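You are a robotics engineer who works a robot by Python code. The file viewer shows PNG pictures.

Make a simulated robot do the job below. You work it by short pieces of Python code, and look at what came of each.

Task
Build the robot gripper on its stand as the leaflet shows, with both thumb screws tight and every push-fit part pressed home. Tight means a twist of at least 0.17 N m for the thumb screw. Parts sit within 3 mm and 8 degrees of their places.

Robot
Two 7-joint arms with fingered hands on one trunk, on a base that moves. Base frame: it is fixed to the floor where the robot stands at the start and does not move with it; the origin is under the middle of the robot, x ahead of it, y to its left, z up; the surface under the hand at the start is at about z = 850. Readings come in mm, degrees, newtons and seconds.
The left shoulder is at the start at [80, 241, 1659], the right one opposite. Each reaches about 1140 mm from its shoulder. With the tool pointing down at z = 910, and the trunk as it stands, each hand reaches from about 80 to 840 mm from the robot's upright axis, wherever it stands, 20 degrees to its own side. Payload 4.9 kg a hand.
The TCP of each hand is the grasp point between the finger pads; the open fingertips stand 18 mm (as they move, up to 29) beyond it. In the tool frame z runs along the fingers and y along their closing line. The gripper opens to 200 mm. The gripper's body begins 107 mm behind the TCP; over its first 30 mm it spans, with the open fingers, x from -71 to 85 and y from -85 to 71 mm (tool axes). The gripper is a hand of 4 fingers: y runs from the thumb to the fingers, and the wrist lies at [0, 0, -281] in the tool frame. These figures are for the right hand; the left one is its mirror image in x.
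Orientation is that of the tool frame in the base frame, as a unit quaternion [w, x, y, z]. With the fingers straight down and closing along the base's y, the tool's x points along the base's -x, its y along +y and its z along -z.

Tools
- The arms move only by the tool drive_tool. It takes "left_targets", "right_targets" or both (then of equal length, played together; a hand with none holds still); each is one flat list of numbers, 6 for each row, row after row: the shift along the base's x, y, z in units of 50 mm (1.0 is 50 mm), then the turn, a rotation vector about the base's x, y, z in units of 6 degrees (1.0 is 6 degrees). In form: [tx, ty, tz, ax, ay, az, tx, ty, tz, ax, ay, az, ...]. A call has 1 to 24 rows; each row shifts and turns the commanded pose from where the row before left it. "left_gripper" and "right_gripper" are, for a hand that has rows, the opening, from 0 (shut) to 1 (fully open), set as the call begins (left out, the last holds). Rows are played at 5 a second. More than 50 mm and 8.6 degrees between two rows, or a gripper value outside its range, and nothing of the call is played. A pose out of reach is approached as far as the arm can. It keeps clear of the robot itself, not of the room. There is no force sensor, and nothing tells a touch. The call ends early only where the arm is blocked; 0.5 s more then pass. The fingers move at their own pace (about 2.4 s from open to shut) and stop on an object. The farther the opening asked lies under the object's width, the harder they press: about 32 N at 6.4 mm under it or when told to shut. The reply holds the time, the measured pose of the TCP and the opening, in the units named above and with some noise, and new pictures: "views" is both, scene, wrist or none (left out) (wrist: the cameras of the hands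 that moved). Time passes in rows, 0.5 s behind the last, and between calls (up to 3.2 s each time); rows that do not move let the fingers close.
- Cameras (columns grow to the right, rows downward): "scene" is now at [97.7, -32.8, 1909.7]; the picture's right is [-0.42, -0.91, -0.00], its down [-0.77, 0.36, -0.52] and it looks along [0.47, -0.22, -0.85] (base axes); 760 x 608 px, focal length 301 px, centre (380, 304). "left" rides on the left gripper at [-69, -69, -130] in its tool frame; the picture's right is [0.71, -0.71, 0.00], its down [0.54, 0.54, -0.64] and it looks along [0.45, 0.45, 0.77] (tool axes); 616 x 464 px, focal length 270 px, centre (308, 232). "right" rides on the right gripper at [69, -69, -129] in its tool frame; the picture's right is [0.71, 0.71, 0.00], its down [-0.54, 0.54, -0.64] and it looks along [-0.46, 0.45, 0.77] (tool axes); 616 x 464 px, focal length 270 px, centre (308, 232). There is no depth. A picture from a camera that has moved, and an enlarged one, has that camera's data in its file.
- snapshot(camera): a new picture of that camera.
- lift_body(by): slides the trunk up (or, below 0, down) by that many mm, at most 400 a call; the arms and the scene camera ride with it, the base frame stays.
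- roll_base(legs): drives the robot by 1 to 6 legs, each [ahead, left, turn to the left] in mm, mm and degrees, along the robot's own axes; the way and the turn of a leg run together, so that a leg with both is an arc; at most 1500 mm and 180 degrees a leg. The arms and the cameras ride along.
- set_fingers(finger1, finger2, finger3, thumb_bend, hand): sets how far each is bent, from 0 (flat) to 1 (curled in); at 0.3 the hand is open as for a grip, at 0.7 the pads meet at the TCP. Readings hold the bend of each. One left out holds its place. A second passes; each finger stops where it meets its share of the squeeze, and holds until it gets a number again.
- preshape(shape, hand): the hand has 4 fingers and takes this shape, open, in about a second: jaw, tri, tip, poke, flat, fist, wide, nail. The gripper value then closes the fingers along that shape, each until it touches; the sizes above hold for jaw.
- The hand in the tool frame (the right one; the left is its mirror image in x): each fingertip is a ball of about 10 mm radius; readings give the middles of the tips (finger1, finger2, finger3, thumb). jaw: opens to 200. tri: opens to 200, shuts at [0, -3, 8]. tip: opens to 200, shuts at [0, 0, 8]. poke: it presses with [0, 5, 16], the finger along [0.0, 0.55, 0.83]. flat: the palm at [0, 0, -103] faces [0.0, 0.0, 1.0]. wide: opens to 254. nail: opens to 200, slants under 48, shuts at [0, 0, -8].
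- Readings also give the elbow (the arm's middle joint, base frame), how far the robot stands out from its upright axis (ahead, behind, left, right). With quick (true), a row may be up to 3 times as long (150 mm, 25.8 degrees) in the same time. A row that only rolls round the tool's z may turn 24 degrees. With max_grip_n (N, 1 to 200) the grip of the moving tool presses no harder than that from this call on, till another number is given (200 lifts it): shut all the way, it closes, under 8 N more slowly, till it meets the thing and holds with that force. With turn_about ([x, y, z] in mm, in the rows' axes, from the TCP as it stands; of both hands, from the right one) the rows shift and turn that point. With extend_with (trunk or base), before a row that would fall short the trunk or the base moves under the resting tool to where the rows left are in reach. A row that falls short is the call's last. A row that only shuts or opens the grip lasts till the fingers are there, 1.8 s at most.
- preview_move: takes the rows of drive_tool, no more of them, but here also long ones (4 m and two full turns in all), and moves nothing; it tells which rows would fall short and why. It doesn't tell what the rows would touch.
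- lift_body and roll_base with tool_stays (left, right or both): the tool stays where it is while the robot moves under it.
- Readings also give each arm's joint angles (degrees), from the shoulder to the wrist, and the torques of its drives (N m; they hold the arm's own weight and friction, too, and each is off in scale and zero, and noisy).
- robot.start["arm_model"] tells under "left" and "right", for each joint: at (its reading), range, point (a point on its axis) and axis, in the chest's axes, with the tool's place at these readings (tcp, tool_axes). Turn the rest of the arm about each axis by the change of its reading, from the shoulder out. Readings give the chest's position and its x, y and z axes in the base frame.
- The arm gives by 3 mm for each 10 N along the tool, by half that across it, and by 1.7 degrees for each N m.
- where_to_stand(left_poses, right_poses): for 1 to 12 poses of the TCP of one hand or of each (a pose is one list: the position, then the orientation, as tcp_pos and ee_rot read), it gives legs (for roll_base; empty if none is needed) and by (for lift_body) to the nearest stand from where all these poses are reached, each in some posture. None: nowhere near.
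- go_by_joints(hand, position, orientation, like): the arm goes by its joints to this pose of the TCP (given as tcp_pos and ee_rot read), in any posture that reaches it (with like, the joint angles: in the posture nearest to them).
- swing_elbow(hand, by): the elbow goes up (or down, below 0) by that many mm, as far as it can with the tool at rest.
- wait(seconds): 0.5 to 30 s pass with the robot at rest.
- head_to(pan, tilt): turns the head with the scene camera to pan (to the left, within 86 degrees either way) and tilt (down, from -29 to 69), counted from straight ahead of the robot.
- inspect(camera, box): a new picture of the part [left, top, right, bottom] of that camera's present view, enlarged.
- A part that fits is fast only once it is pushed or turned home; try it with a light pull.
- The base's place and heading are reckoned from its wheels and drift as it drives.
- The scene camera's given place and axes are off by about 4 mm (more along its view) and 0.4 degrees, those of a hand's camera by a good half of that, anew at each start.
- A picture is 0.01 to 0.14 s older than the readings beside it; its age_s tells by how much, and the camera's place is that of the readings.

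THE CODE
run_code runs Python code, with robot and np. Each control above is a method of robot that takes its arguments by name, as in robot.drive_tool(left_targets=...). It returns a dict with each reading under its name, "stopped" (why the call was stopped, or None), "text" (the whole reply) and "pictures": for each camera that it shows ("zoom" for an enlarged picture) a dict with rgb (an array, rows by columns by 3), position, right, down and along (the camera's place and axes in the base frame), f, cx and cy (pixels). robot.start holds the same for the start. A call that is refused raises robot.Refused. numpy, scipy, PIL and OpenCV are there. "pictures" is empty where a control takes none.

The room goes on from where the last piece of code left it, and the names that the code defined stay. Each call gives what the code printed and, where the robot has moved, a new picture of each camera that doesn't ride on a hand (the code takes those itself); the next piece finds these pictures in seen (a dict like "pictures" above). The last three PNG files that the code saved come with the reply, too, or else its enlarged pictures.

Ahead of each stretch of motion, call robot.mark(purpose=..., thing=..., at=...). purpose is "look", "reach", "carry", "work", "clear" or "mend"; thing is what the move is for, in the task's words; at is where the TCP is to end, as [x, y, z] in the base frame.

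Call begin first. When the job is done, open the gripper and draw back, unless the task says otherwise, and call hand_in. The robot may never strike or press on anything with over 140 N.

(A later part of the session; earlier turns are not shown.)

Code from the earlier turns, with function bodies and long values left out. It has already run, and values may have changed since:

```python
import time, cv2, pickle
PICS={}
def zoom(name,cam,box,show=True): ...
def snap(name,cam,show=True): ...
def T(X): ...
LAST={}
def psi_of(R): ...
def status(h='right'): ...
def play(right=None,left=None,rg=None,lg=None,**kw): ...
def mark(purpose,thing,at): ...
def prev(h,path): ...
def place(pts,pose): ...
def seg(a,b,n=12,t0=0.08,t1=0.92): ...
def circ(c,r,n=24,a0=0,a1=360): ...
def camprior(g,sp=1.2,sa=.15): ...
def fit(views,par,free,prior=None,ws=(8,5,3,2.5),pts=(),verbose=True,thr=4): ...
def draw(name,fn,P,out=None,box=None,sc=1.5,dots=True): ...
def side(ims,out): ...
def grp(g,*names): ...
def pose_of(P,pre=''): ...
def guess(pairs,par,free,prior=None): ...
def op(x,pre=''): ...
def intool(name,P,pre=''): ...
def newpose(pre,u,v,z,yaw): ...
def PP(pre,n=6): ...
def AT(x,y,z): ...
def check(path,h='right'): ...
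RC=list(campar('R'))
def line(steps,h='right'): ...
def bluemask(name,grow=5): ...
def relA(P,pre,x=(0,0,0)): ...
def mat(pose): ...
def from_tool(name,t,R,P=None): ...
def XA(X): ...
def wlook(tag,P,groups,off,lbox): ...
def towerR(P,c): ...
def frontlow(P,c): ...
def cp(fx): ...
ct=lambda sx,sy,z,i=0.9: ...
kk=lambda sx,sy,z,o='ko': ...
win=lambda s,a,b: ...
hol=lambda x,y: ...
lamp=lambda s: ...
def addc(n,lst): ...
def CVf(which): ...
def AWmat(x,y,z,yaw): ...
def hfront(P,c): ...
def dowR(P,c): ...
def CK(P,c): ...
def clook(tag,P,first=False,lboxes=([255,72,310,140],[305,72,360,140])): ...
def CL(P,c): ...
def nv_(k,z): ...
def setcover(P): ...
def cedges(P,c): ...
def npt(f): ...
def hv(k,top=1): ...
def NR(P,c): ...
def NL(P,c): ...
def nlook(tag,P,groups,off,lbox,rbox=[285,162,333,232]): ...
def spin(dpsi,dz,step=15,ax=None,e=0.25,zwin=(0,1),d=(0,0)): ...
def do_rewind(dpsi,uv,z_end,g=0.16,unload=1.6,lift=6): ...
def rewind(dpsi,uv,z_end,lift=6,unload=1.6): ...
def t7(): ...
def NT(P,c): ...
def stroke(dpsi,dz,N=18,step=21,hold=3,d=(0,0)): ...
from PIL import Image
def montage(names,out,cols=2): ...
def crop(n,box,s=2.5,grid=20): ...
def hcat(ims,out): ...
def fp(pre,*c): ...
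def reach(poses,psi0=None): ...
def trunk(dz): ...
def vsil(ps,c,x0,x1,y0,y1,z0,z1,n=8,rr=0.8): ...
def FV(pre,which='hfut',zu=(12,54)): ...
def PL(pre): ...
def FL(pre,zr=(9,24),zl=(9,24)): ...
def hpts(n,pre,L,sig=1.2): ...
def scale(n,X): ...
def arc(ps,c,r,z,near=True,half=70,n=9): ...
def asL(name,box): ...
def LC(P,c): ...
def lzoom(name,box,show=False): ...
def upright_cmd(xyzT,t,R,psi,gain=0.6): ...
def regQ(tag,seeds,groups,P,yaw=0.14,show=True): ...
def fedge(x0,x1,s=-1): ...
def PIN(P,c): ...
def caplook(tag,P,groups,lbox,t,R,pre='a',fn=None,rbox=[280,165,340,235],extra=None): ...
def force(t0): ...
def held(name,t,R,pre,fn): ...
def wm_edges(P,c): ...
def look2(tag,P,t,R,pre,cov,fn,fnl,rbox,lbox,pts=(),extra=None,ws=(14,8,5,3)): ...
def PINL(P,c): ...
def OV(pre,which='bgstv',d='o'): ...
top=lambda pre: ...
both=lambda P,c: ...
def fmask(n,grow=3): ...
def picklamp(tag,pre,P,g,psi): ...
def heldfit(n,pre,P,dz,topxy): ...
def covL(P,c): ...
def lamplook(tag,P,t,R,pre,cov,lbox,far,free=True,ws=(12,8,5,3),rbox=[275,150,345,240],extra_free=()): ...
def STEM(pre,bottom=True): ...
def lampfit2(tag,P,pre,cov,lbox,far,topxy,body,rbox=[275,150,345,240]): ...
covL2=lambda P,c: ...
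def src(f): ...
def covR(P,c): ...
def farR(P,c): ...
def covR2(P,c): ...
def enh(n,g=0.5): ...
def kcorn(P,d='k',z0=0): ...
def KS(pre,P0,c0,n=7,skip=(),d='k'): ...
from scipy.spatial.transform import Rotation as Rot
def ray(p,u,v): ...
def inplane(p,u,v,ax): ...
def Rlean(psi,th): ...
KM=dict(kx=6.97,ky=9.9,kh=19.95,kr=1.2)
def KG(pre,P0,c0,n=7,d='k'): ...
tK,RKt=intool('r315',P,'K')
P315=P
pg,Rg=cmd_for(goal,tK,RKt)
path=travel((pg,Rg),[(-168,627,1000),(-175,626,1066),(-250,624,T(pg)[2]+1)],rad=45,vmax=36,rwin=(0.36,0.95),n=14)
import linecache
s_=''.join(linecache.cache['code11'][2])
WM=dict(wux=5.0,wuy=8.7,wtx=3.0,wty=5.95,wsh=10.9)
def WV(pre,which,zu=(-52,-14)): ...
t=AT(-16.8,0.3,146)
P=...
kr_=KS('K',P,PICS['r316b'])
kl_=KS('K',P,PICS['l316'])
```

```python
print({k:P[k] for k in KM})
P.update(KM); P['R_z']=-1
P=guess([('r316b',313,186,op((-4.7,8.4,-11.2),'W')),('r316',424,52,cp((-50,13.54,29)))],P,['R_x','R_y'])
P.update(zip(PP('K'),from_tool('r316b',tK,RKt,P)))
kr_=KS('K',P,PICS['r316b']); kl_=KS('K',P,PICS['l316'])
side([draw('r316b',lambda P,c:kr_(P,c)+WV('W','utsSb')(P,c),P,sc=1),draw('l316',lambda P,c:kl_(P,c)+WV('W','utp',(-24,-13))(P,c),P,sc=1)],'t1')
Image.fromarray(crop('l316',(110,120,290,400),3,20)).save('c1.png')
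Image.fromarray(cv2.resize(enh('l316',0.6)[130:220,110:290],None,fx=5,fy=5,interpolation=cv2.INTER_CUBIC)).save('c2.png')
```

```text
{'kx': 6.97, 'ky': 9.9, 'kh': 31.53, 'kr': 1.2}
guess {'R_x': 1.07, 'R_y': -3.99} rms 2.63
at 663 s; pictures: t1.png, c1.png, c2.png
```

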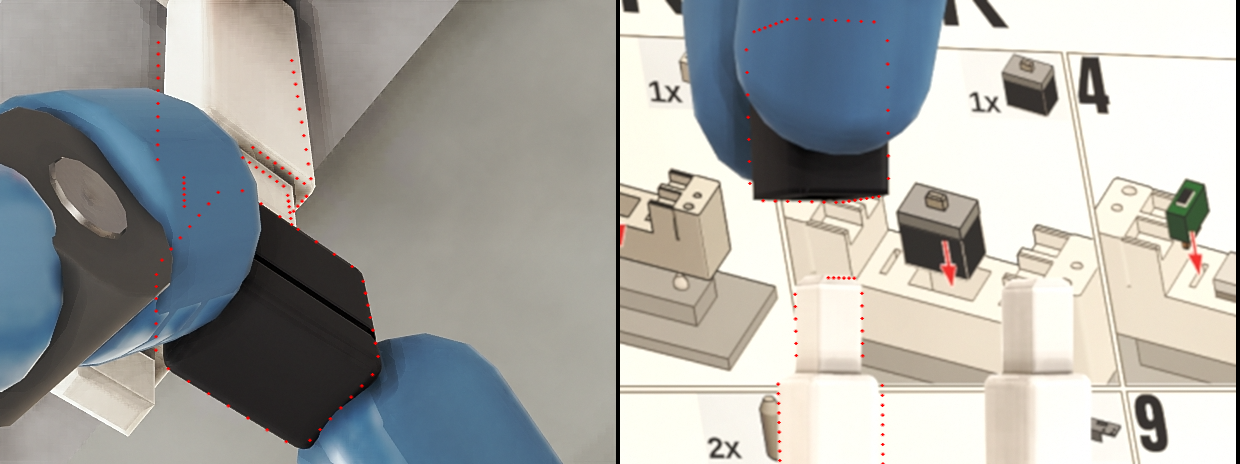

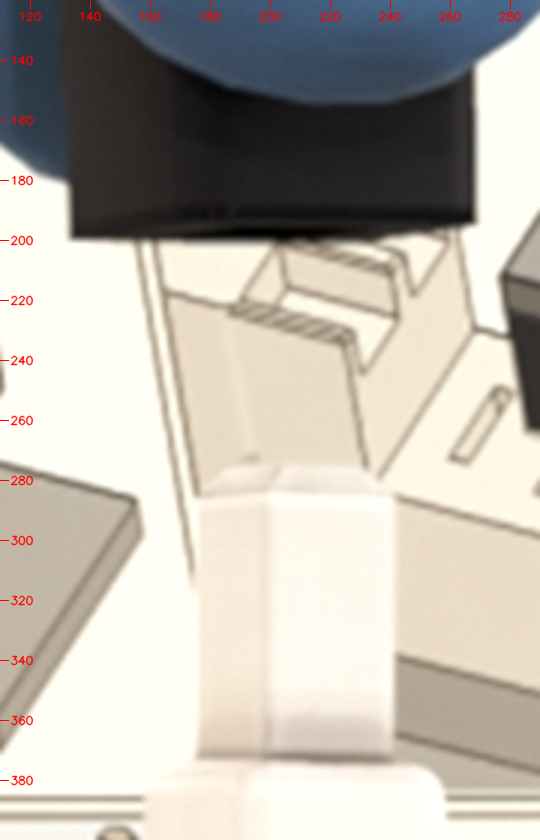

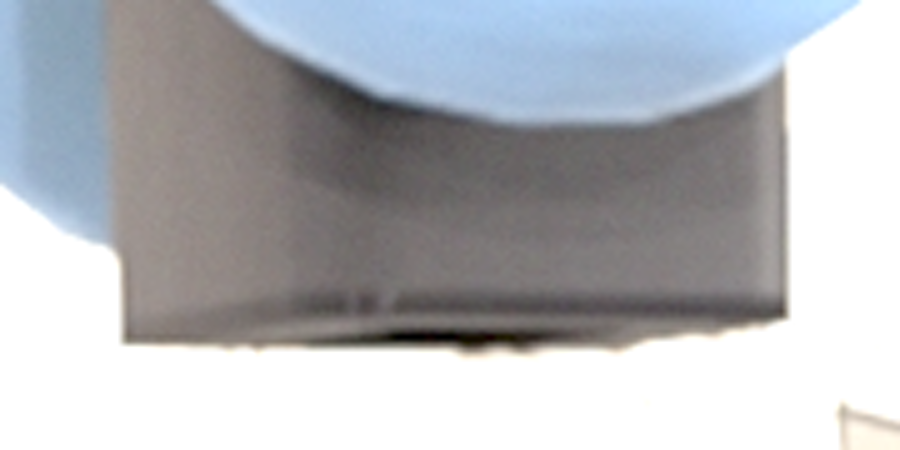

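```python
KM=dict(kx=6.97,ky=9.9,kh=19.95,kr=1.3,kv=1.8)
def KR(pre):
    def f(P,c):
        ps=pose_of(P,pre); x,y,h,r=P['kx'],P['ky'],P['kh'],P['kr']; o=np.array(c['position'])
        out=[place(seg((-x,-3,0),(-x,y-2.2,0),10,0,1),ps)]
        out+=vsil(ps,c,-x,x,-y,y,1.2,12,n=8,rr=P['kv'])[:1]
        a,b=place((x-r,-y+2.5,h-r),ps),place((x-r,y-2.5,h-r),ps); nn=np.cross(b-a,a-o); nn/=np.linalg.norm(nn); nn*=np.sign(nn@(a-place((0,0,10),ps)))
        out.append(seg(a+nn*r,b+nn*r,10,0,1)); return out
    return f
def KL(pre,zl=9,zr=4.5):
    def f(P,c):
        ps=pose_of(P,pre); x,y=P['kx'],P['ky']
        return vsil(ps,c,-x,x,-y,y,0.6,zl,n=7,rr=P['kv'])[:1]+vsil(ps,c,-x,x,-y,y,0.6,zr,n=6,rr=P['kv'])[1:]+[place(seg((-x+1.5,y,0),(x-2,y,0),7,0,1),ps)]
    return f
P.update(KM)
def LAMPS(P,c):
    ps=pose_of(P,'c'); return [place(circ((-50,13.54,29),5.08,14),ps),place(seg((-62,P['cw'],P['ct']-.15),(-20,P['cw'],P['ct']-.15),10),ps)]
P['Wz']=1025.5
views=lambda r,l,rb=None:[(r,lambda P,c:KR('K')(P,c)+WV('W','uTSb',(-40,-14))(P,c)),(l,lambda P,c:KL('K')(P,c)+WV('W','ut',(-21,-13))(P,c))]+([(rb,LAMPS)] if rb else [])
V=views('r316b','l316','r316')
side([draw(n,f,P,sc=1) for n,f in V],'t0')
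```

```text
at 663 s; pictures: t0.png
```

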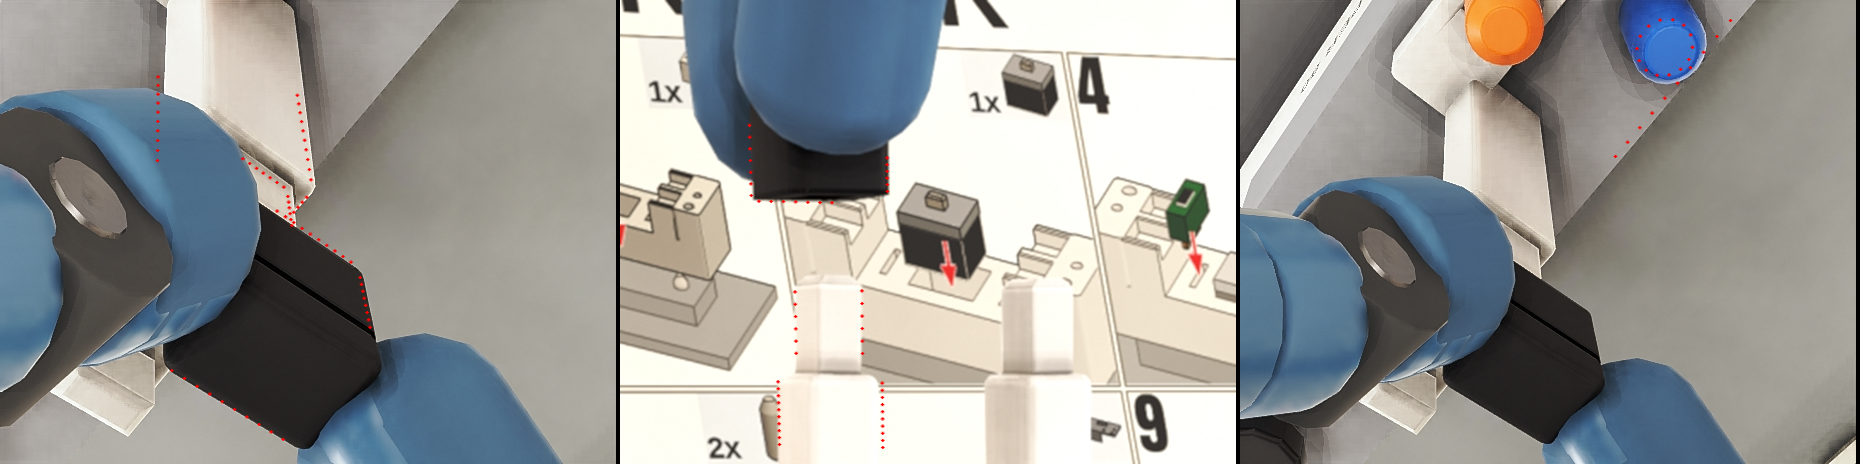

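```python
fmask('r316')
def V2(r,l,rb=None): return [(r,lambda P,c:KR('K')(P,c)+WV('W','uTSb',(-50,-14))(P,c)),(l,lambda P,c:KL('K')(P,c)+WV('W','ut',(-21,-13))(P,c))]+([(rb,lambda P,c:LAMPS(P,c)+WV('W','u',(-54,-25))(P,c))] if rb else [])
V=V2('r316b','l316','r316')
pr=camprior('R',3,.1); pr['R_c']=(0.05,.12); pr.update({'Wrx':(0,.7),'Wry':(0,.7),'Wyaw':(-0.4,1.0),'Wv':(P['Wv'],1.0),'kv':(1.8,.4),'Krx':(0,1.5),'Kry':(0,1.5),'wux':(5,.1),'wuy':(8.7,.2),'wty':(5.95,.1),'wtx':(3,.07)})
P=fit(V,P,list(RC)+PP('K')+PP('W')+['kv','wux','wuy','wty','wtx'],prior=pr,ws=(10,7,5,3),pts=[('l316',208.5,275.3,op((0,0,0),'W'),1.2)])
side([draw(n,f,P,sc=1) for n,f in V],'t0')
def relW(P,pre='K',w='W'):
    M=np.linalg.inv(mat(pose_of(P,w)))@mat(pose_of(P,pre)); return M[:3,3].round(2),np.degrees(Rot.from_matrix(M[:3,:3]).as_rotvec()).round(2)
print('pad on tip',relW(P),'tip in A',relA(P,'W')); t,R=intool('r316b',P,'K'); print(t.round(2),R.round(3)); P316=P
```

```text
R_x=-0.49(0.35), R_y=-2.44(0.48), R_z=0.33(0.65), R_a=-0.04(0.09), R_b=-0.03(0.09), R_c=0.04(0.11), Ku=-331.89(0.11), Kv=627.80(0.29), Kz=1035.11(0.14), Kyaw=-0.16(0.52), Krx=-0.03(0.82), Kry=-0.28(0.40), Wu=-331.85(0.11), Wv=625.05(0.24), Wz=1024.11(0.47), Wyaw=-1.45(0.54), Wrx=0.08(0.40), Wry=0.93(0.38), kv=2.14(0.23), wux=4.95(0.08), wuy=8.88(0.07), wty=6.05(0.08), wtx=3.04(0.05)
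    ['r316b 60/65 med 0.15', 'l316 38/52 med 0.17', 'r316 40/44 med 0.29']
pad on tip (array([-0.29,  2.76, 10.99]), array([-0.12, -1.21,  1.3 ])) tip in A [-14.85  -0.64 145.21]
[-3.64  1.17 28.96] [[-0.989  0.122  0.081]
 [ 0.122  0.992  0.002]
 [-0.08   0.012 -0.997]]
at 663 s; pictures: t0.png
```

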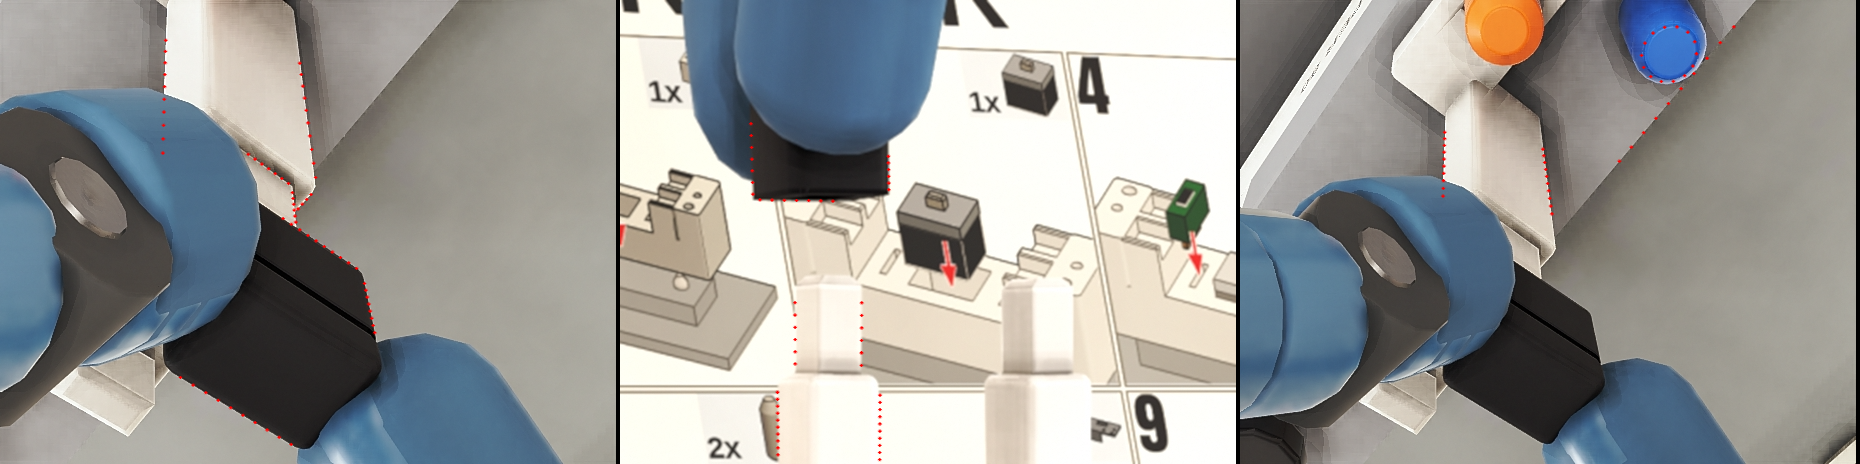

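```python
P['wsh']=12.5; P['Wz']=1025.9
def WL(pre):
    def f(P,c):
        ps=pose_of(P,pre); x,y,s=P['wtx'],P['wty'],P['wsh']
        return WV(pre,'ut',(-22,-14.5))(P,c)+[place(seg((-x,-y,-s),(x,-y,-s),6,.15,.85),ps)]
    return f
def V2(r,l,rb=None): return [(r,lambda P,c:KR('K')(P,c)+WV('W','uTSb',(-50,-15))(P,c)),(l,lambda P,c:KL('K')(P,c)+WV('W','ut',(-22,-14.5))(P,c))]+([(rb,lambda P,c:LAMPS(P,c)+WV('W','u',(-54,-25))(P,c))] if rb else [])
V=V2('r316b','l316','r316')
pts=[('l316',216,275.3,op((0,-4.9,0),'W'),.6),('l316',220,373.5,lambda P:place((0,-P['wty'],-P['wsh']),pose_of(P,'W')),.6)]
P=guess([p_[:4] for p_ in pts],P,['Wz','wsh'])
P=fit(V,P,list(RC)+PP('K')+PP('W')+['kv','wux','wuy','wty','wtx','wsh'],prior=dict(pr,Wz=(P['Wz'],.12),wsh=(P['wsh'],.12)),ws=(8,5,3))
side([draw(n,f,P,sc=1) for n,f in V],'t0')
print('pad on tip',relW(P),'tip in A',relA(P,'W')); t,R=intool('r316b',P,'K'); print(t.round(2),R.round(3)); P316=P
```

```text
guess {'Wz': 1025.54, 'wsh': 11.89} rms 1.15
R_x=-0.54(0.35), R_y=-2.28(0.46), R_z=0.72(0.57), R_a=-0.05(0.09), R_b=-0.01(0.09), R_c=0.05(0.11), Ku=-331.84(0.10), Kv=627.85(0.28), Kz=1035.18(0.14), Kyaw=-0.39(0.52), Krx=-0.37(0.81), Kry=-0.04(0.36), Wu=-331.87(0.10), Wv=624.90(0.20), Wz=1025.51(0.12), Wyaw=-1.37(0.55), Wrx=0.16(0.41), Wry=0.81(0.40), kv=2.19(0.22), wux=4.98(0.08), wuy=8.88(0.07), wty=6.02(0.08), wtx=3.03(0.05), wsh=11.92(0.12)
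    ['r316b 60/65 med 0.13', 'l316 37/52 med 0.24', 'r316 40/44 med 0.32']
pad on tip (array([-0.17,  2.97,  9.66]), array([-0.54, -0.85,  0.98])) tip in A [-14.87  -0.79 146.61]
[-3.75  1.36 29.3 ] [[-0.99   0.117  0.077]
 [ 0.118  0.993  0.009]
 [-0.075  0.018 -0.997]]
at 663 s; pictures: t0.png
```

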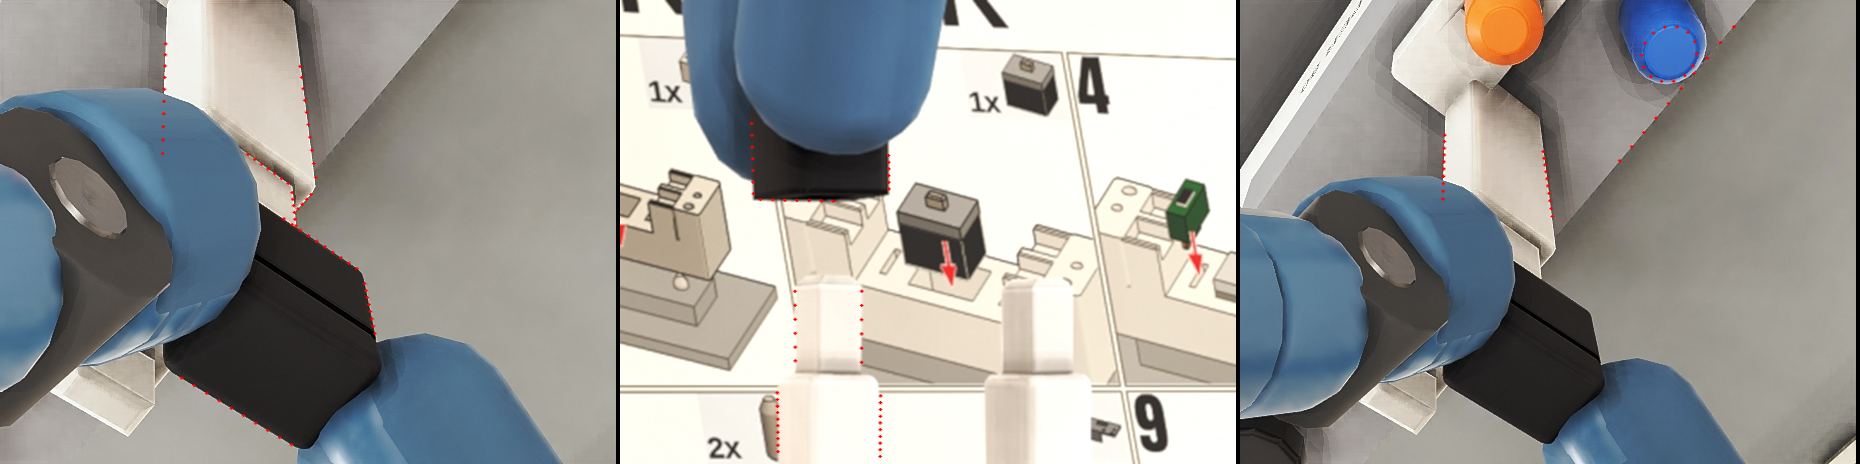

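```python
tK2,RK2t=intool('r316b',P316,'K')
def padlook(tag,P,t,R,pre='K',w='W',rbox=[262,150,365,228],lbox=[275,72,335,117],rwhich='uTSb',lw='ut',kl=(9,4.5),freeW=True,show=True):
    zoom('r'+tag,'right',rbox,show=False); grp('R','r'+tag); bluemask('r'+tag,4); lzoom('l'+tag,lbox); bluemask('l'+tag,3)
    P=dict(P); pr=camprior('R',3,.1); pr['R_c']=(0.05,.12)
    fr=WV(w,rwhich,(-50,-15)); fl=WV(w,lw,(-22,-14.5))
    P=fit([('r'+tag,fr),('l'+tag,held('r'+tag,t,R,pre,KL(pre,*kl)))],P,list(RC),prior=pr,ws=(14,8,5,3),verbose=False)
    P.update(zip(PP(pre),from_tool('r'+tag,t,R,P))); print('pred',relW(P,pre,w))
    V=[('r'+tag,lambda P,c:KR(pre)(P,c)+fr(P,c)),('l'+tag,lambda P,c:KL(pre,*kl)(P,c)+fl(P,c))]
    pr.update({pre+'rx':(P[pre+'rx'],1.2),pre+'ry':(P[pre+'ry'],1.5),pre+'yaw':(P[pre+'yaw'],1.5),w+'u':(P[w+'u'],.5),w+'v':(P[w+'v'],.3),w+'ry':(P[w+'ry'],.7),'R_z':(P['R_z'],.3)})
    P=fit(V,P,list(RC)+PP(pre)+([w+'u',w+'v',w+'ry'] if freeW else []),prior=pr,ws=(7,5,3))
    print('pad on tip',relW(P,pre,w),'tip in A',relA(P,w),'in tool',intool('r'+tag,P,pre)[0].round(2))
    if show: side([draw(n,f,P,sc=1) for n,f in V],'a'+tag)
    return P
r=play(right=line([(0.1,-1.3,-2.0,-0.3),(0.1,-1.1,-2.6,-0.3),(0,-0.3,-2.2),(0,0,-1.2)])); status()
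t0=np.array(LAST['right_joint torques'])
P317=padlook('317',P316,tK2,RK2t,rwhich='u')
```

```text
right t=664.3 T [-333.7  623.6 1055.5] psi 82.43 tilt [-4.3   0.66] | cmd [-333.2  621.7 1057.6] psi 82.45 err [-0.5  1.9 -2.1] gap 18.9 stop None
   tips [[115.7, -0.4, 6.5], [0.2, 18.2, 7.0], [-115.8, 0.4, 6.4], [-0.4, -17.2, 6.8]] q [-51.9, 35.5, 50.0, 77.7, -23.5, -98.2, 37.4] tau [0.07, 26.07, -6.41, 10.56, 0.15, -0.07, -0.05]
    left shift [ 2.33 -0.4   1.  ]
pred (array([0.25, 0.93, 1.82]), array([-0.63, -0.9 ,  0.52]))
R_x=1.32(0.46), R_y=-1.96(0.45), R_z=-0.36(0.28), R_a=-0.02(0.10), R_b=0.03(0.09), R_c=0.05(0.12), Ku=-331.60(0.14), Kv=625.78(0.38), Kz=1027.32(0.12), Kyaw=-0.65(0.36), Krx=-0.42(0.64), Kry=-0.15(0.28), Wu=-331.82(0.11), Wv=624.91(0.29), Wry=0.98(0.22)
    ['r317 40/48 med 0.03', 'l317 36/52 med 0.26']
pad on tip (array([0.17, 0.89, 1.81]), array([-0.58, -1.13,  0.71])) tip in A [-14.81  -0.79 146.61] in tool [-3.78  1.36 29.32]
at 664 s; pictures: scene, a317.png
```

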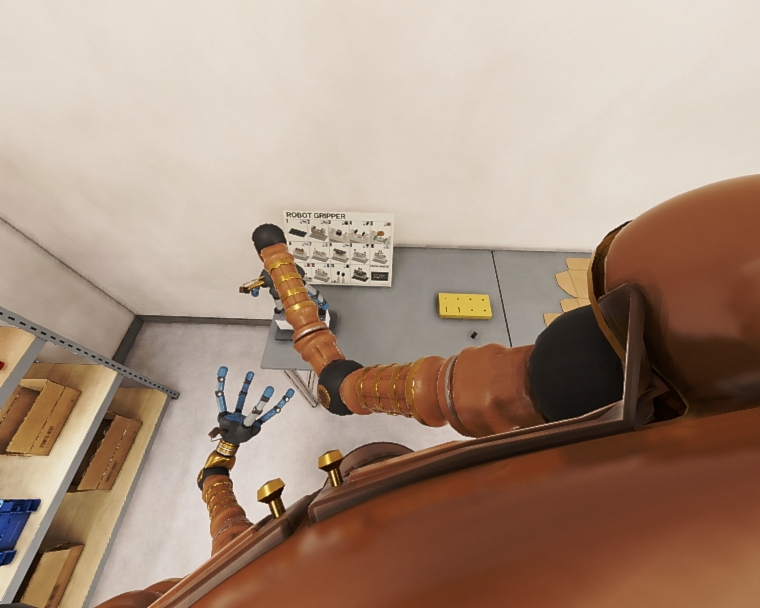

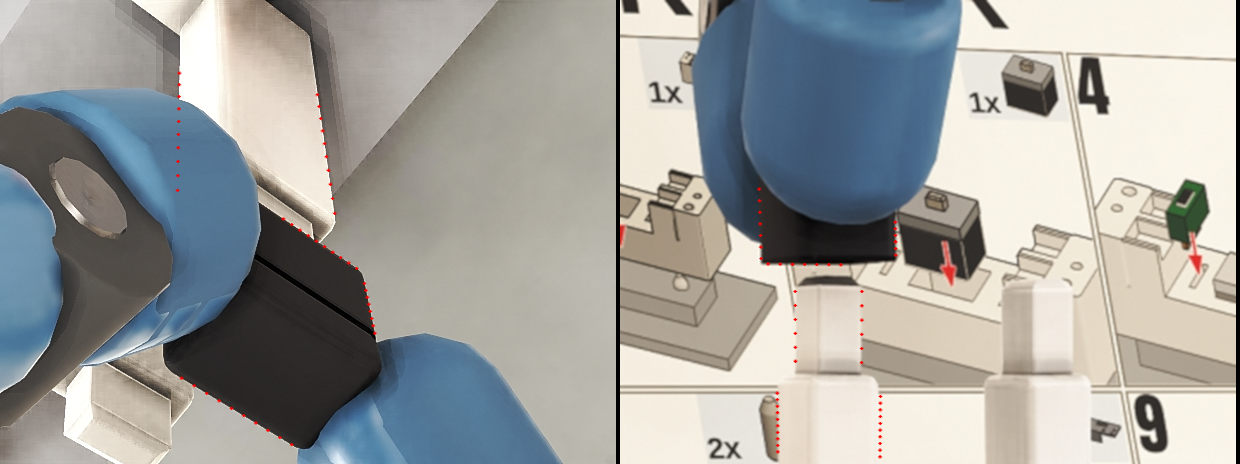

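```python
mark('work','pad',(-333.3,621.1,1047))
r=play(right=line([(-0.1,-0.5,-0.6,-0.3),(-0.05,-0.1,-1.0),(0,0,-1.3),(0,0,-1.1)])); status(); print(force(t0))
P318=padlook('318',P317,tK2,RK2t,rwhich='u',lw='u')
```

```text
right t=665.3 T [-333.9  622.2 1050.5] psi 81.82 tilt [-4.05  0.64] | cmd [-333.4  621.1 1053.6] psi 82.15 err [-0.5  1.1 -3.1] gap 18.9 stop None
   tips [[115.7, -0.4, 6.5], [0.2, 18.2, 7.0], [-115.8, 0.4, 6.4], [-0.4, -17.2, 6.8]] q [-52.0, 35.4, 50.1, 77.3, -23.5, -97.7, 38.1] tau [0.38, 26.24, -6.39, 10.42, 0.04, -0.02, -0.01]
(np.float64(0.3500000000000014), np.float64(-0.16999999999999815))
    left shift [ 2.13 -0.26  1.  ]
pred (array([ 0.19, -0.08, -2.36]), array([-0.75, -1.09,  0.13]))
R_x=0.35(0.46), R_y=-4.06(0.46), R_z=1.27(0.29), R_a=-0.00(0.10), R_b=0.02(0.10), R_c=0.07(0.12), Ku=-331.76(0.14), Kv=624.80(0.38), Kz=1023.40(0.14), Kyaw=-1.39(0.40), Krx=-1.65(0.68), Kry=2.06(0.34), Wu=-331.68(0.13), Wv=624.84(0.29), Wry=1.32(0.28)
    ['r318 37/48 med 0.23', 'l318 25/40 med 0.19']
pad on tip (array([-0.03, -0.05, -2.11]), array([-1.81,  0.74, -0.01])) tip in A [-14.67  -0.86 146.61] in tool [-3.04  0.54 28.99]
at 665 s; pictures: scene, a318.png
```

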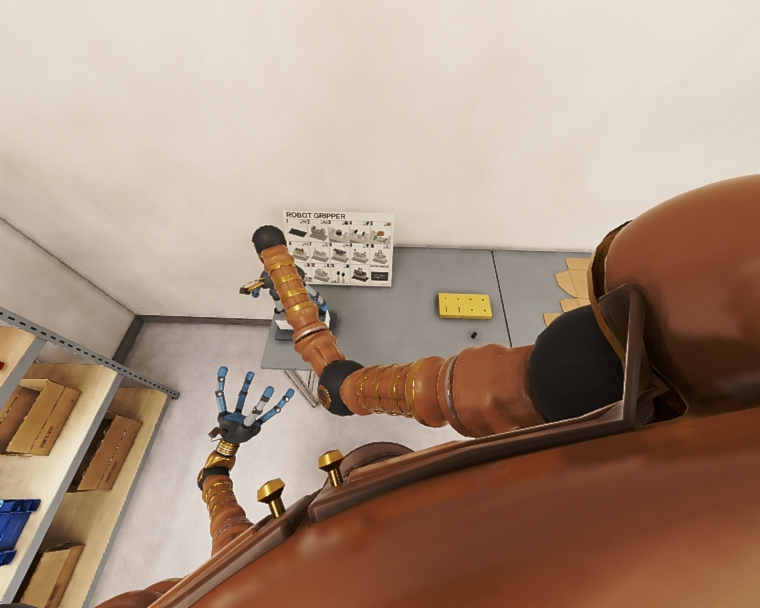

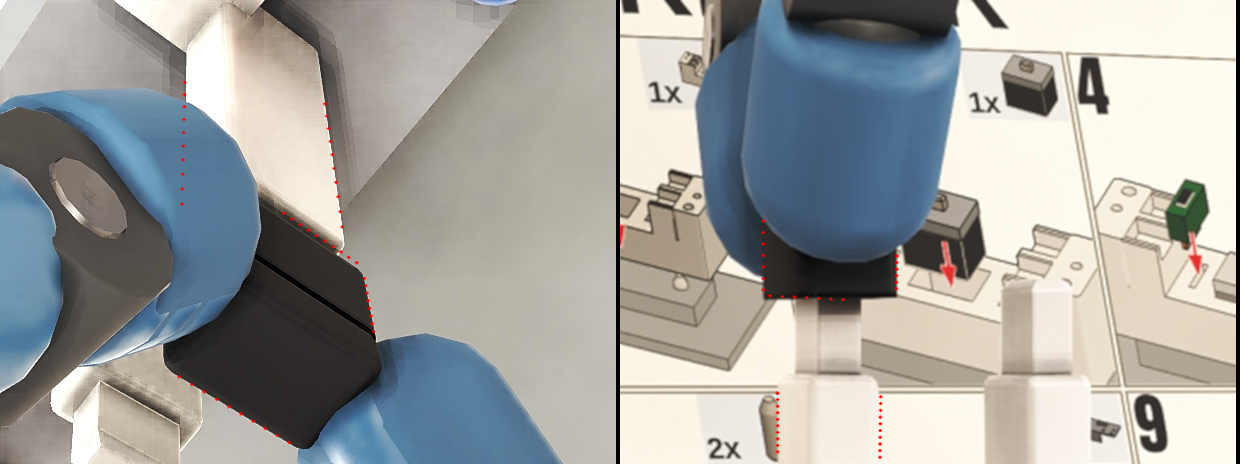

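```python
r=play(right=line([(0,0,-1.0),(0,0,-1.5),(0.05,0,-1.5),(0.05,0,-1.0)]),rg=0.0,max_grip_n=18); status(); print(force(t0))
zoom('r319','right',[262,130,382,228]); lzoom('l319',[270,80,350,150],show=True)
```

```text
right t=666.3 T [-335.   622.1 1046.1] psi 81.81 tilt [-4.07  0.8 ] | cmd [-333.3  621.1 1048.6] psi 82.15 err [-1.7  1.1 -2.5] gap 18.9 stop None
   tips [[115.8, 0.0, 6.4], [0.2, 18.2, 7.0], [-115.4, -0.2, 5.9], [-0.5, -15.4, 6.3]] q [-51.9, 35.2, 50.1, 76.8, -23.3, -97.2, 38.2] tau [0.36, 26.62, -6.52, 10.41, -0.06, -0.01, 0.02]
(np.float64(0.3750000000000009), np.float64(-0.5500000000000007))
    left shift [ 2.23 -0.18  1.  ]
at 666 s; pictures: scene, r319.png, l319.png
```

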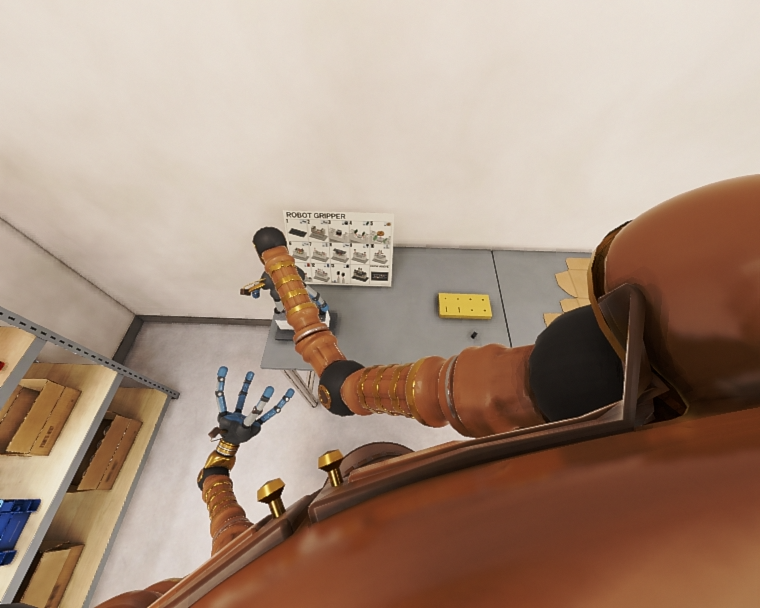

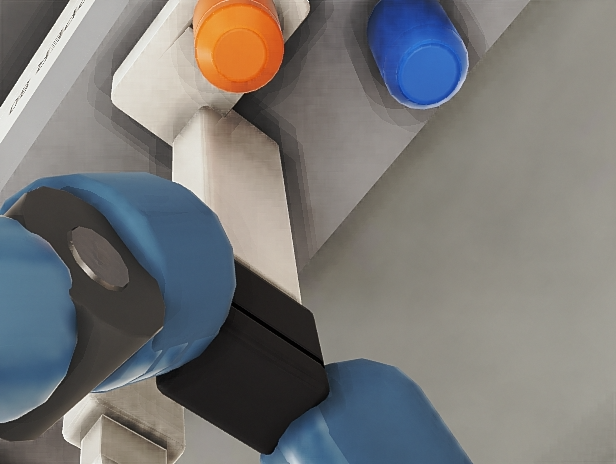

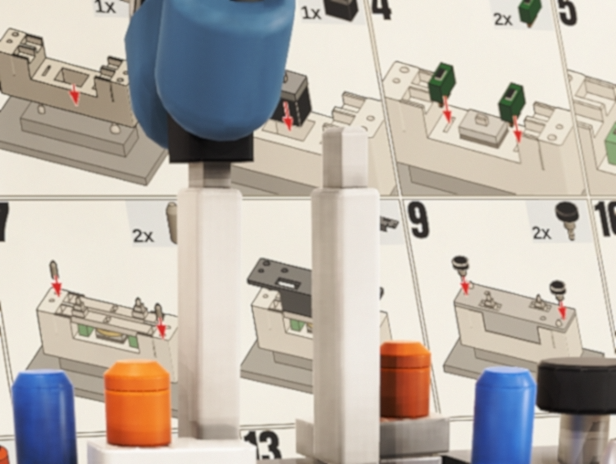

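```python
r=play(right=line([(0.1,0,-1.3),(0.2,0,-1.5),(0.2,0,-1.2)])); status(); print(force(t0))
zoom('r320','right',[262,130,382,228]); lzoom('l320',[270,80,350,150],show=True)
```

```text
right t=667.2 T [-333.9  620.7 1042.9] psi 81.81 tilt [-4.17  0.87] | cmd [-332.8  621.1 1044.6] psi 82.15 err [-1.1 -0.4 -1.7] gap 18.9 stop None
   tips [[115.8, 0.0, 6.4], [0.2, 18.2, 7.0], [-115.4, -0.2, 5.9], [-0.2, -15.5, 5.4]] q [-51.9, 35.0, 50.1, 76.5, -23.1, -96.7, 38.3] tau [-0.35, 25.43, -5.87, 10.3, 0.07, -0.1, -0.02]
(np.float64(0.6499999999999995), np.float64(0.6400000000000006))
    left shift [ 1.84 -0.14  1.  ]
at 667 s; pictures: scene, r320.png, l320.png
```

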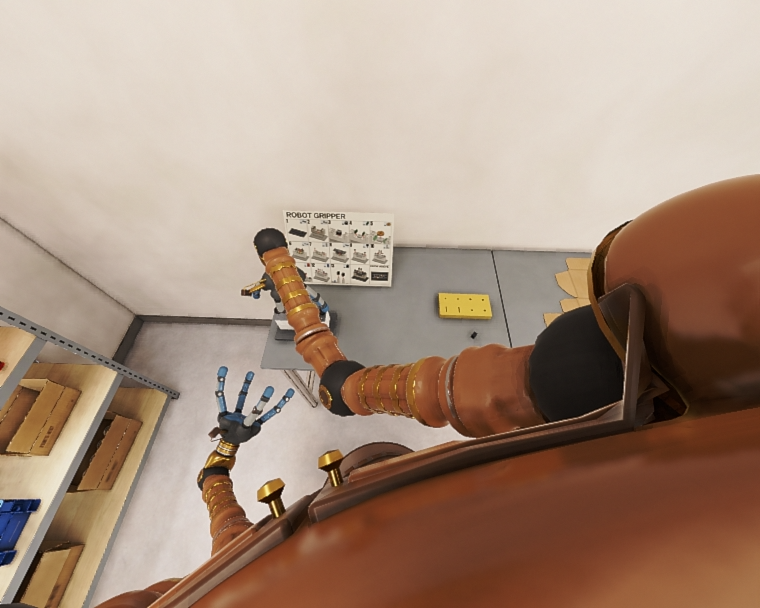

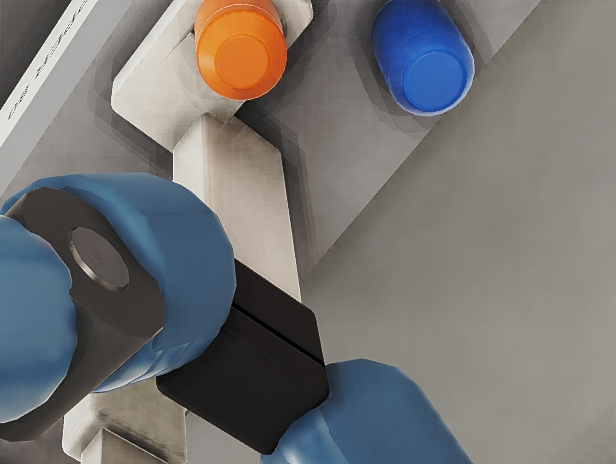

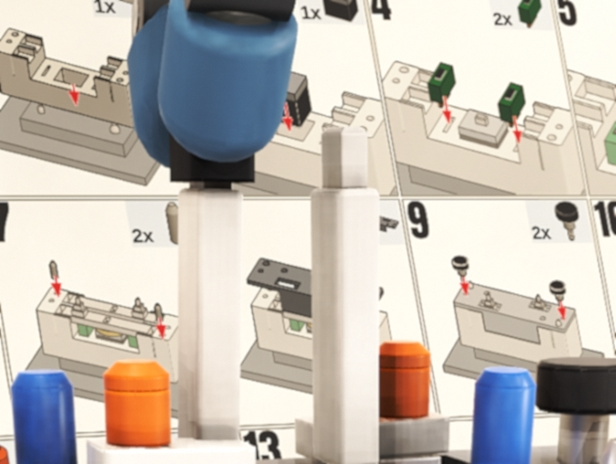

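```python
r=play(right=line([(0.15,0,-1.3),(0.25,0,-1.2),(0.2,0,-0.8)])); status(); print(force(t0))
zoom('r321','right',[262,130,382,228]); lzoom('l321',[270,80,350,150],show=True)
```

```text
right t=668.0 T [-333.   620.7 1040.5] psi 81.81 tilt [-4.17  0.87] | cmd [-332.2  621.1 1041.3] psi 82.15 err [-0.8 -0.4 -0.8] gap 19.2 stop None
   tips [[115.8, 0.0, 6.4], [0.2, 18.2, 7.0], [-115.4, -0.2, 5.9], [-0.2, -15.5, 5.4]] q [-51.8, 34.9, 50.2, 76.4, -23.0, -96.5, 38.3] tau [-0.69, 23.76, -5.27, 9.24, 0.09, -0.35, -0.05]
(np.float64(3.3000000000000007), np.float64(2.3099999999999987))
    left shift [ 1.77 -0.13  1.  ]
at 668 s; pictures: scene, r321.png, l321.png
```

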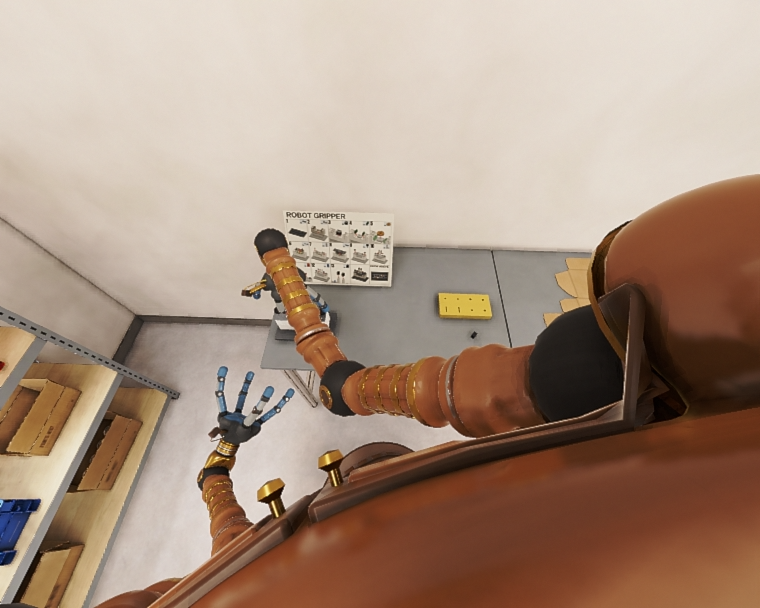

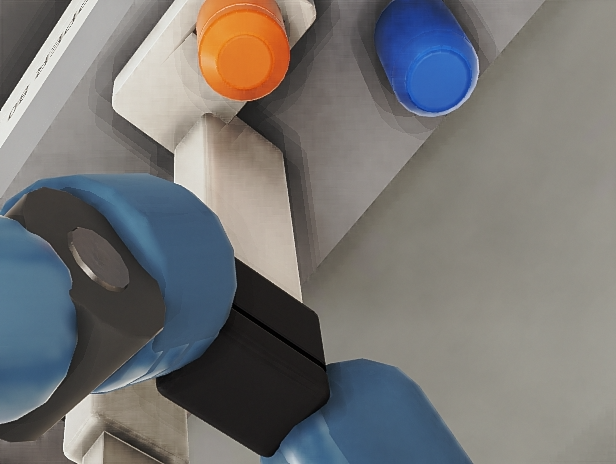

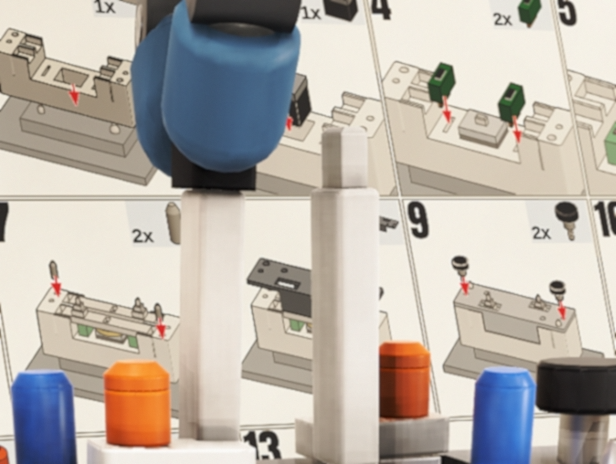

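```python
lzoom('l321b',[285,92,325,122],show=True)
r=play(right=line([(0.1,0,-1.3),(0.2,0,-1.3),(0.1,0,-1.0)])); status(); print(force(t0))
lzoom('l322b',[285,92,325,122],show=True); lzoom('l322',[262,90,362,165],show=True)
```

```text
left shift [ 1.78 -0.13  1.  ]
right t=668.9 T [-331.5  623.2 1040.4] psi 81.81 tilt [-4.26  0.94] | cmd [-331.8  621.1 1037.7] psi 82.15 err [0.3 2.2 2.7] gap 19.4 stop None
   tips [[115.8, 0.0, 6.4], [0.2, 18.2, 7.0], [-115.4, -0.2, 5.9], [-0.1, -15.4, 5.8]] q [-51.7, 34.9, 50.1, 76.1, -23.0, -96.2, 38.2] tau [-1.1, 21.53, -4.69, 6.5, 0.55, -0.26, -0.05]
(np.float64(10.15), np.float64(4.539999999999999))
    left shift [0.59 0.29 1.  ]
    left shift [0.62 0.33 1.  ]
at 669 s; pictures: scene, l321b.png, l322b.png, l322.png
```

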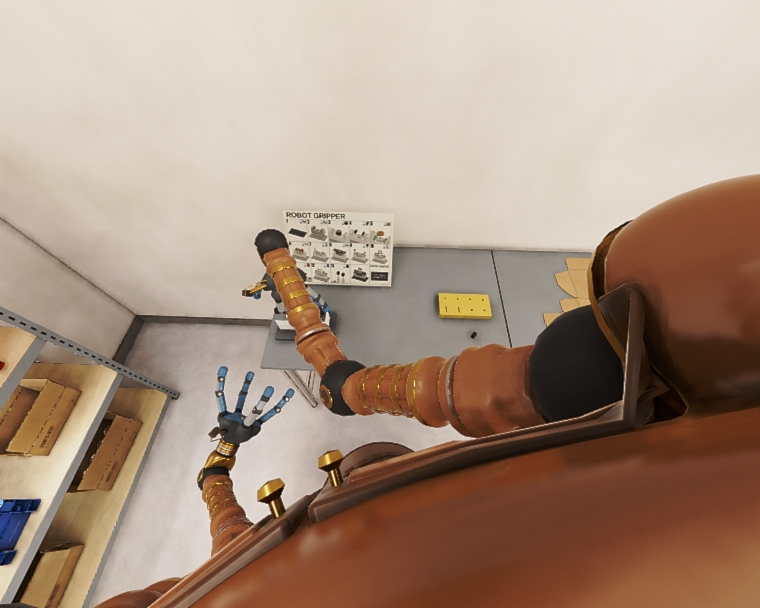

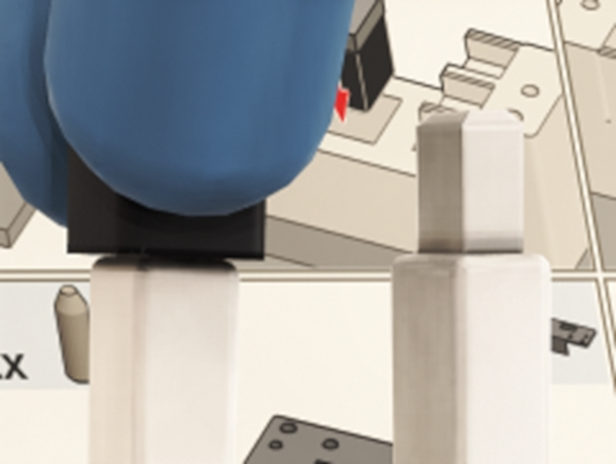

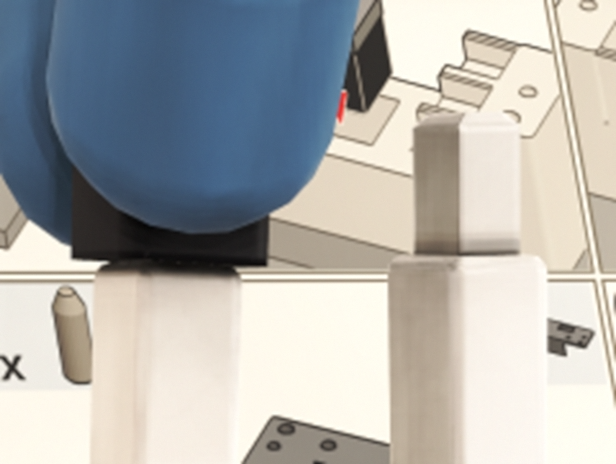

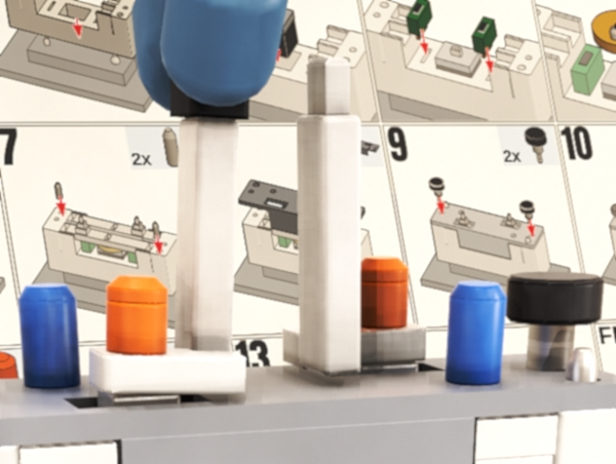

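```python
r=play(right=line([(-0.3,0,2.0),(-0.4,0,2.0),(-0.3,0,1.8),(-0.1,0,1.5)])); status(); print(force(t0))
lzoom('l323b',[285,92,325,122],show=True); lzoom('l323',[262,90,362,165],show=True)
```

```text
right t=669.9 T [-334.   620.9 1042.7] psi 81.92 tilt [-4.05  0.64] | cmd [-332.9  621.1 1045. ] psi 82.15 err [-1.1 -0.2 -2.3] gap 18.5 stop None
   tips [[116.6, 0.6, 6.6], [-0.5, 16.8, 6.4], [-115.4, -0.2, 5.9], [-0.6, -16.5, 7.2]] q [-51.8, 35.1, 50.0, 76.3, -23.1, -96.7, 38.3] tau [-0.16, 26.32, -6.15, 10.53, -0.11, 0.0, 0.02]
(np.float64(0.07500000000000284), np.float64(-0.25))
    left shift [ 3.09 -0.12  1.  ]
    left shift [ 3.09 -0.11  1.  ]
at 670 s; pictures: scene, l323b.png, l323.png
```

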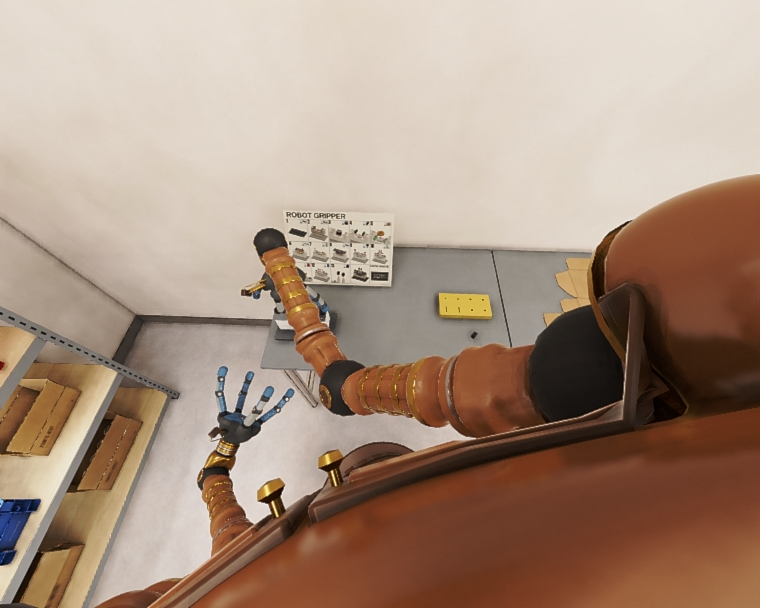

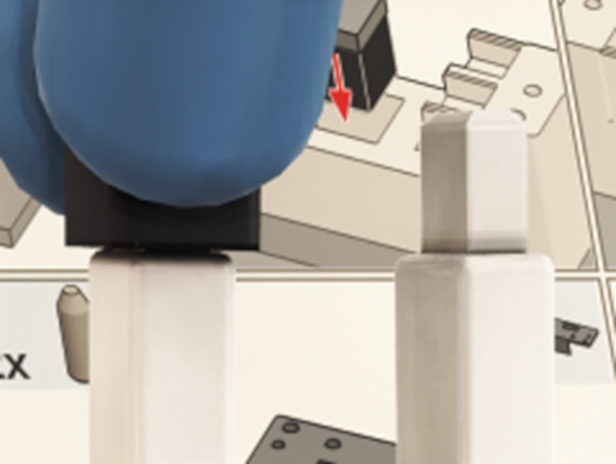

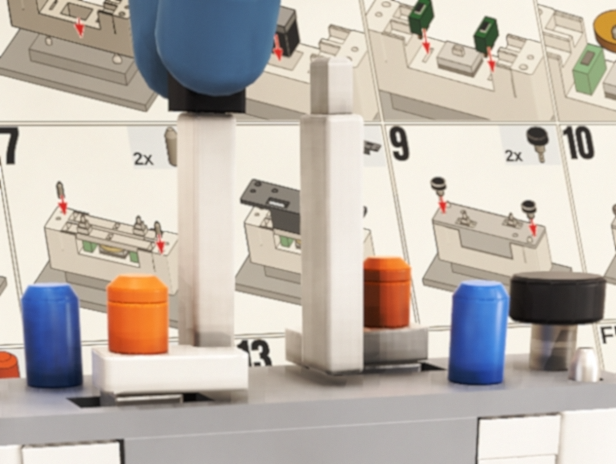

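```python
r=play(right=line([(0,0,0.8),(0,0,0.8)])); status(); print(force(t0))
lzoom('l324b',[285,92,325,122],show=True); lzoom('l324',[262,90,362,165],show=True)
```

```text
right t=670.8 T [-334.2  622.3 1042.7] psi 81.82 tilt [-4.05  0.64] | cmd [-332.9  621.1 1046.6] psi 82.15 err [-1.4  1.2 -3.9] gap 18.4 stop None
   tips [[116.6, 0.6, 6.6], [-0.5, 16.8, 6.4], [-115.4, -0.2, 5.9], [-0.6, -16.5, 7.2]] q [-51.7, 35.1, 49.9, 76.4, -23.1, -96.8, 38.3] tau [-0.27, 25.78, -5.85, 10.96, 0.02, -0.14, -0.01]
(np.float64(-1.0000000000000009), np.float64(0.28999999999999915))
    left shift [ 2.08 -0.14  1.  ]
    left shift [ 2.08 -0.14  1.  ]
at 671 s; pictures: scene, l324b.png, l324.png
```

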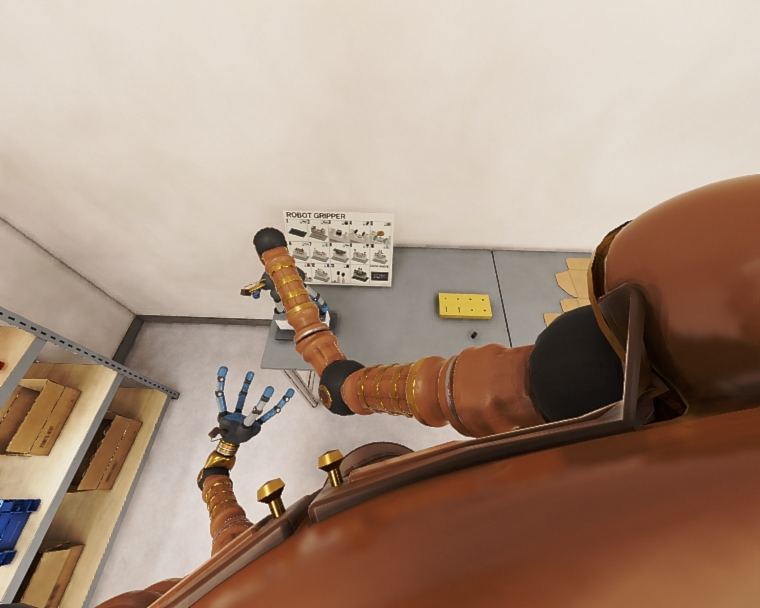

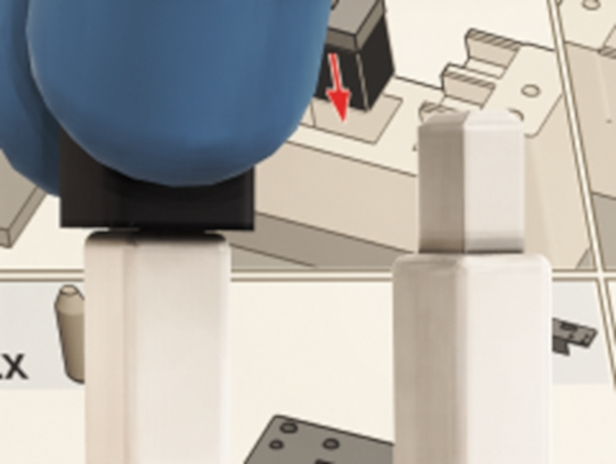

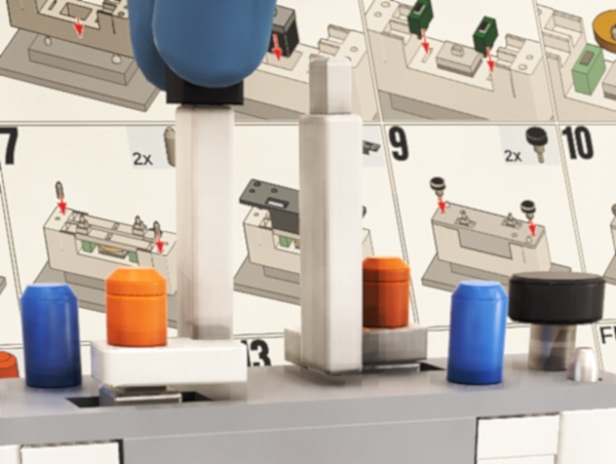

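```python
lzoom('l324c',[268,135,312,168],show=True)
a=crop('l323',(60,250,280,420),3,20); b=crop('l324',(60,250,280,420),3,20); c=crop('l322',(60,250,280,420),3,20)
Image.fromarray(np.hstack([c,a,b])).save('c1.png')
zoom('r324','right',[262,100,372,183])
```

```text
left shift [ 2.08 -0.14  1.  ]
at 671 s; pictures: l324c.png, c1.png, r324.png
```

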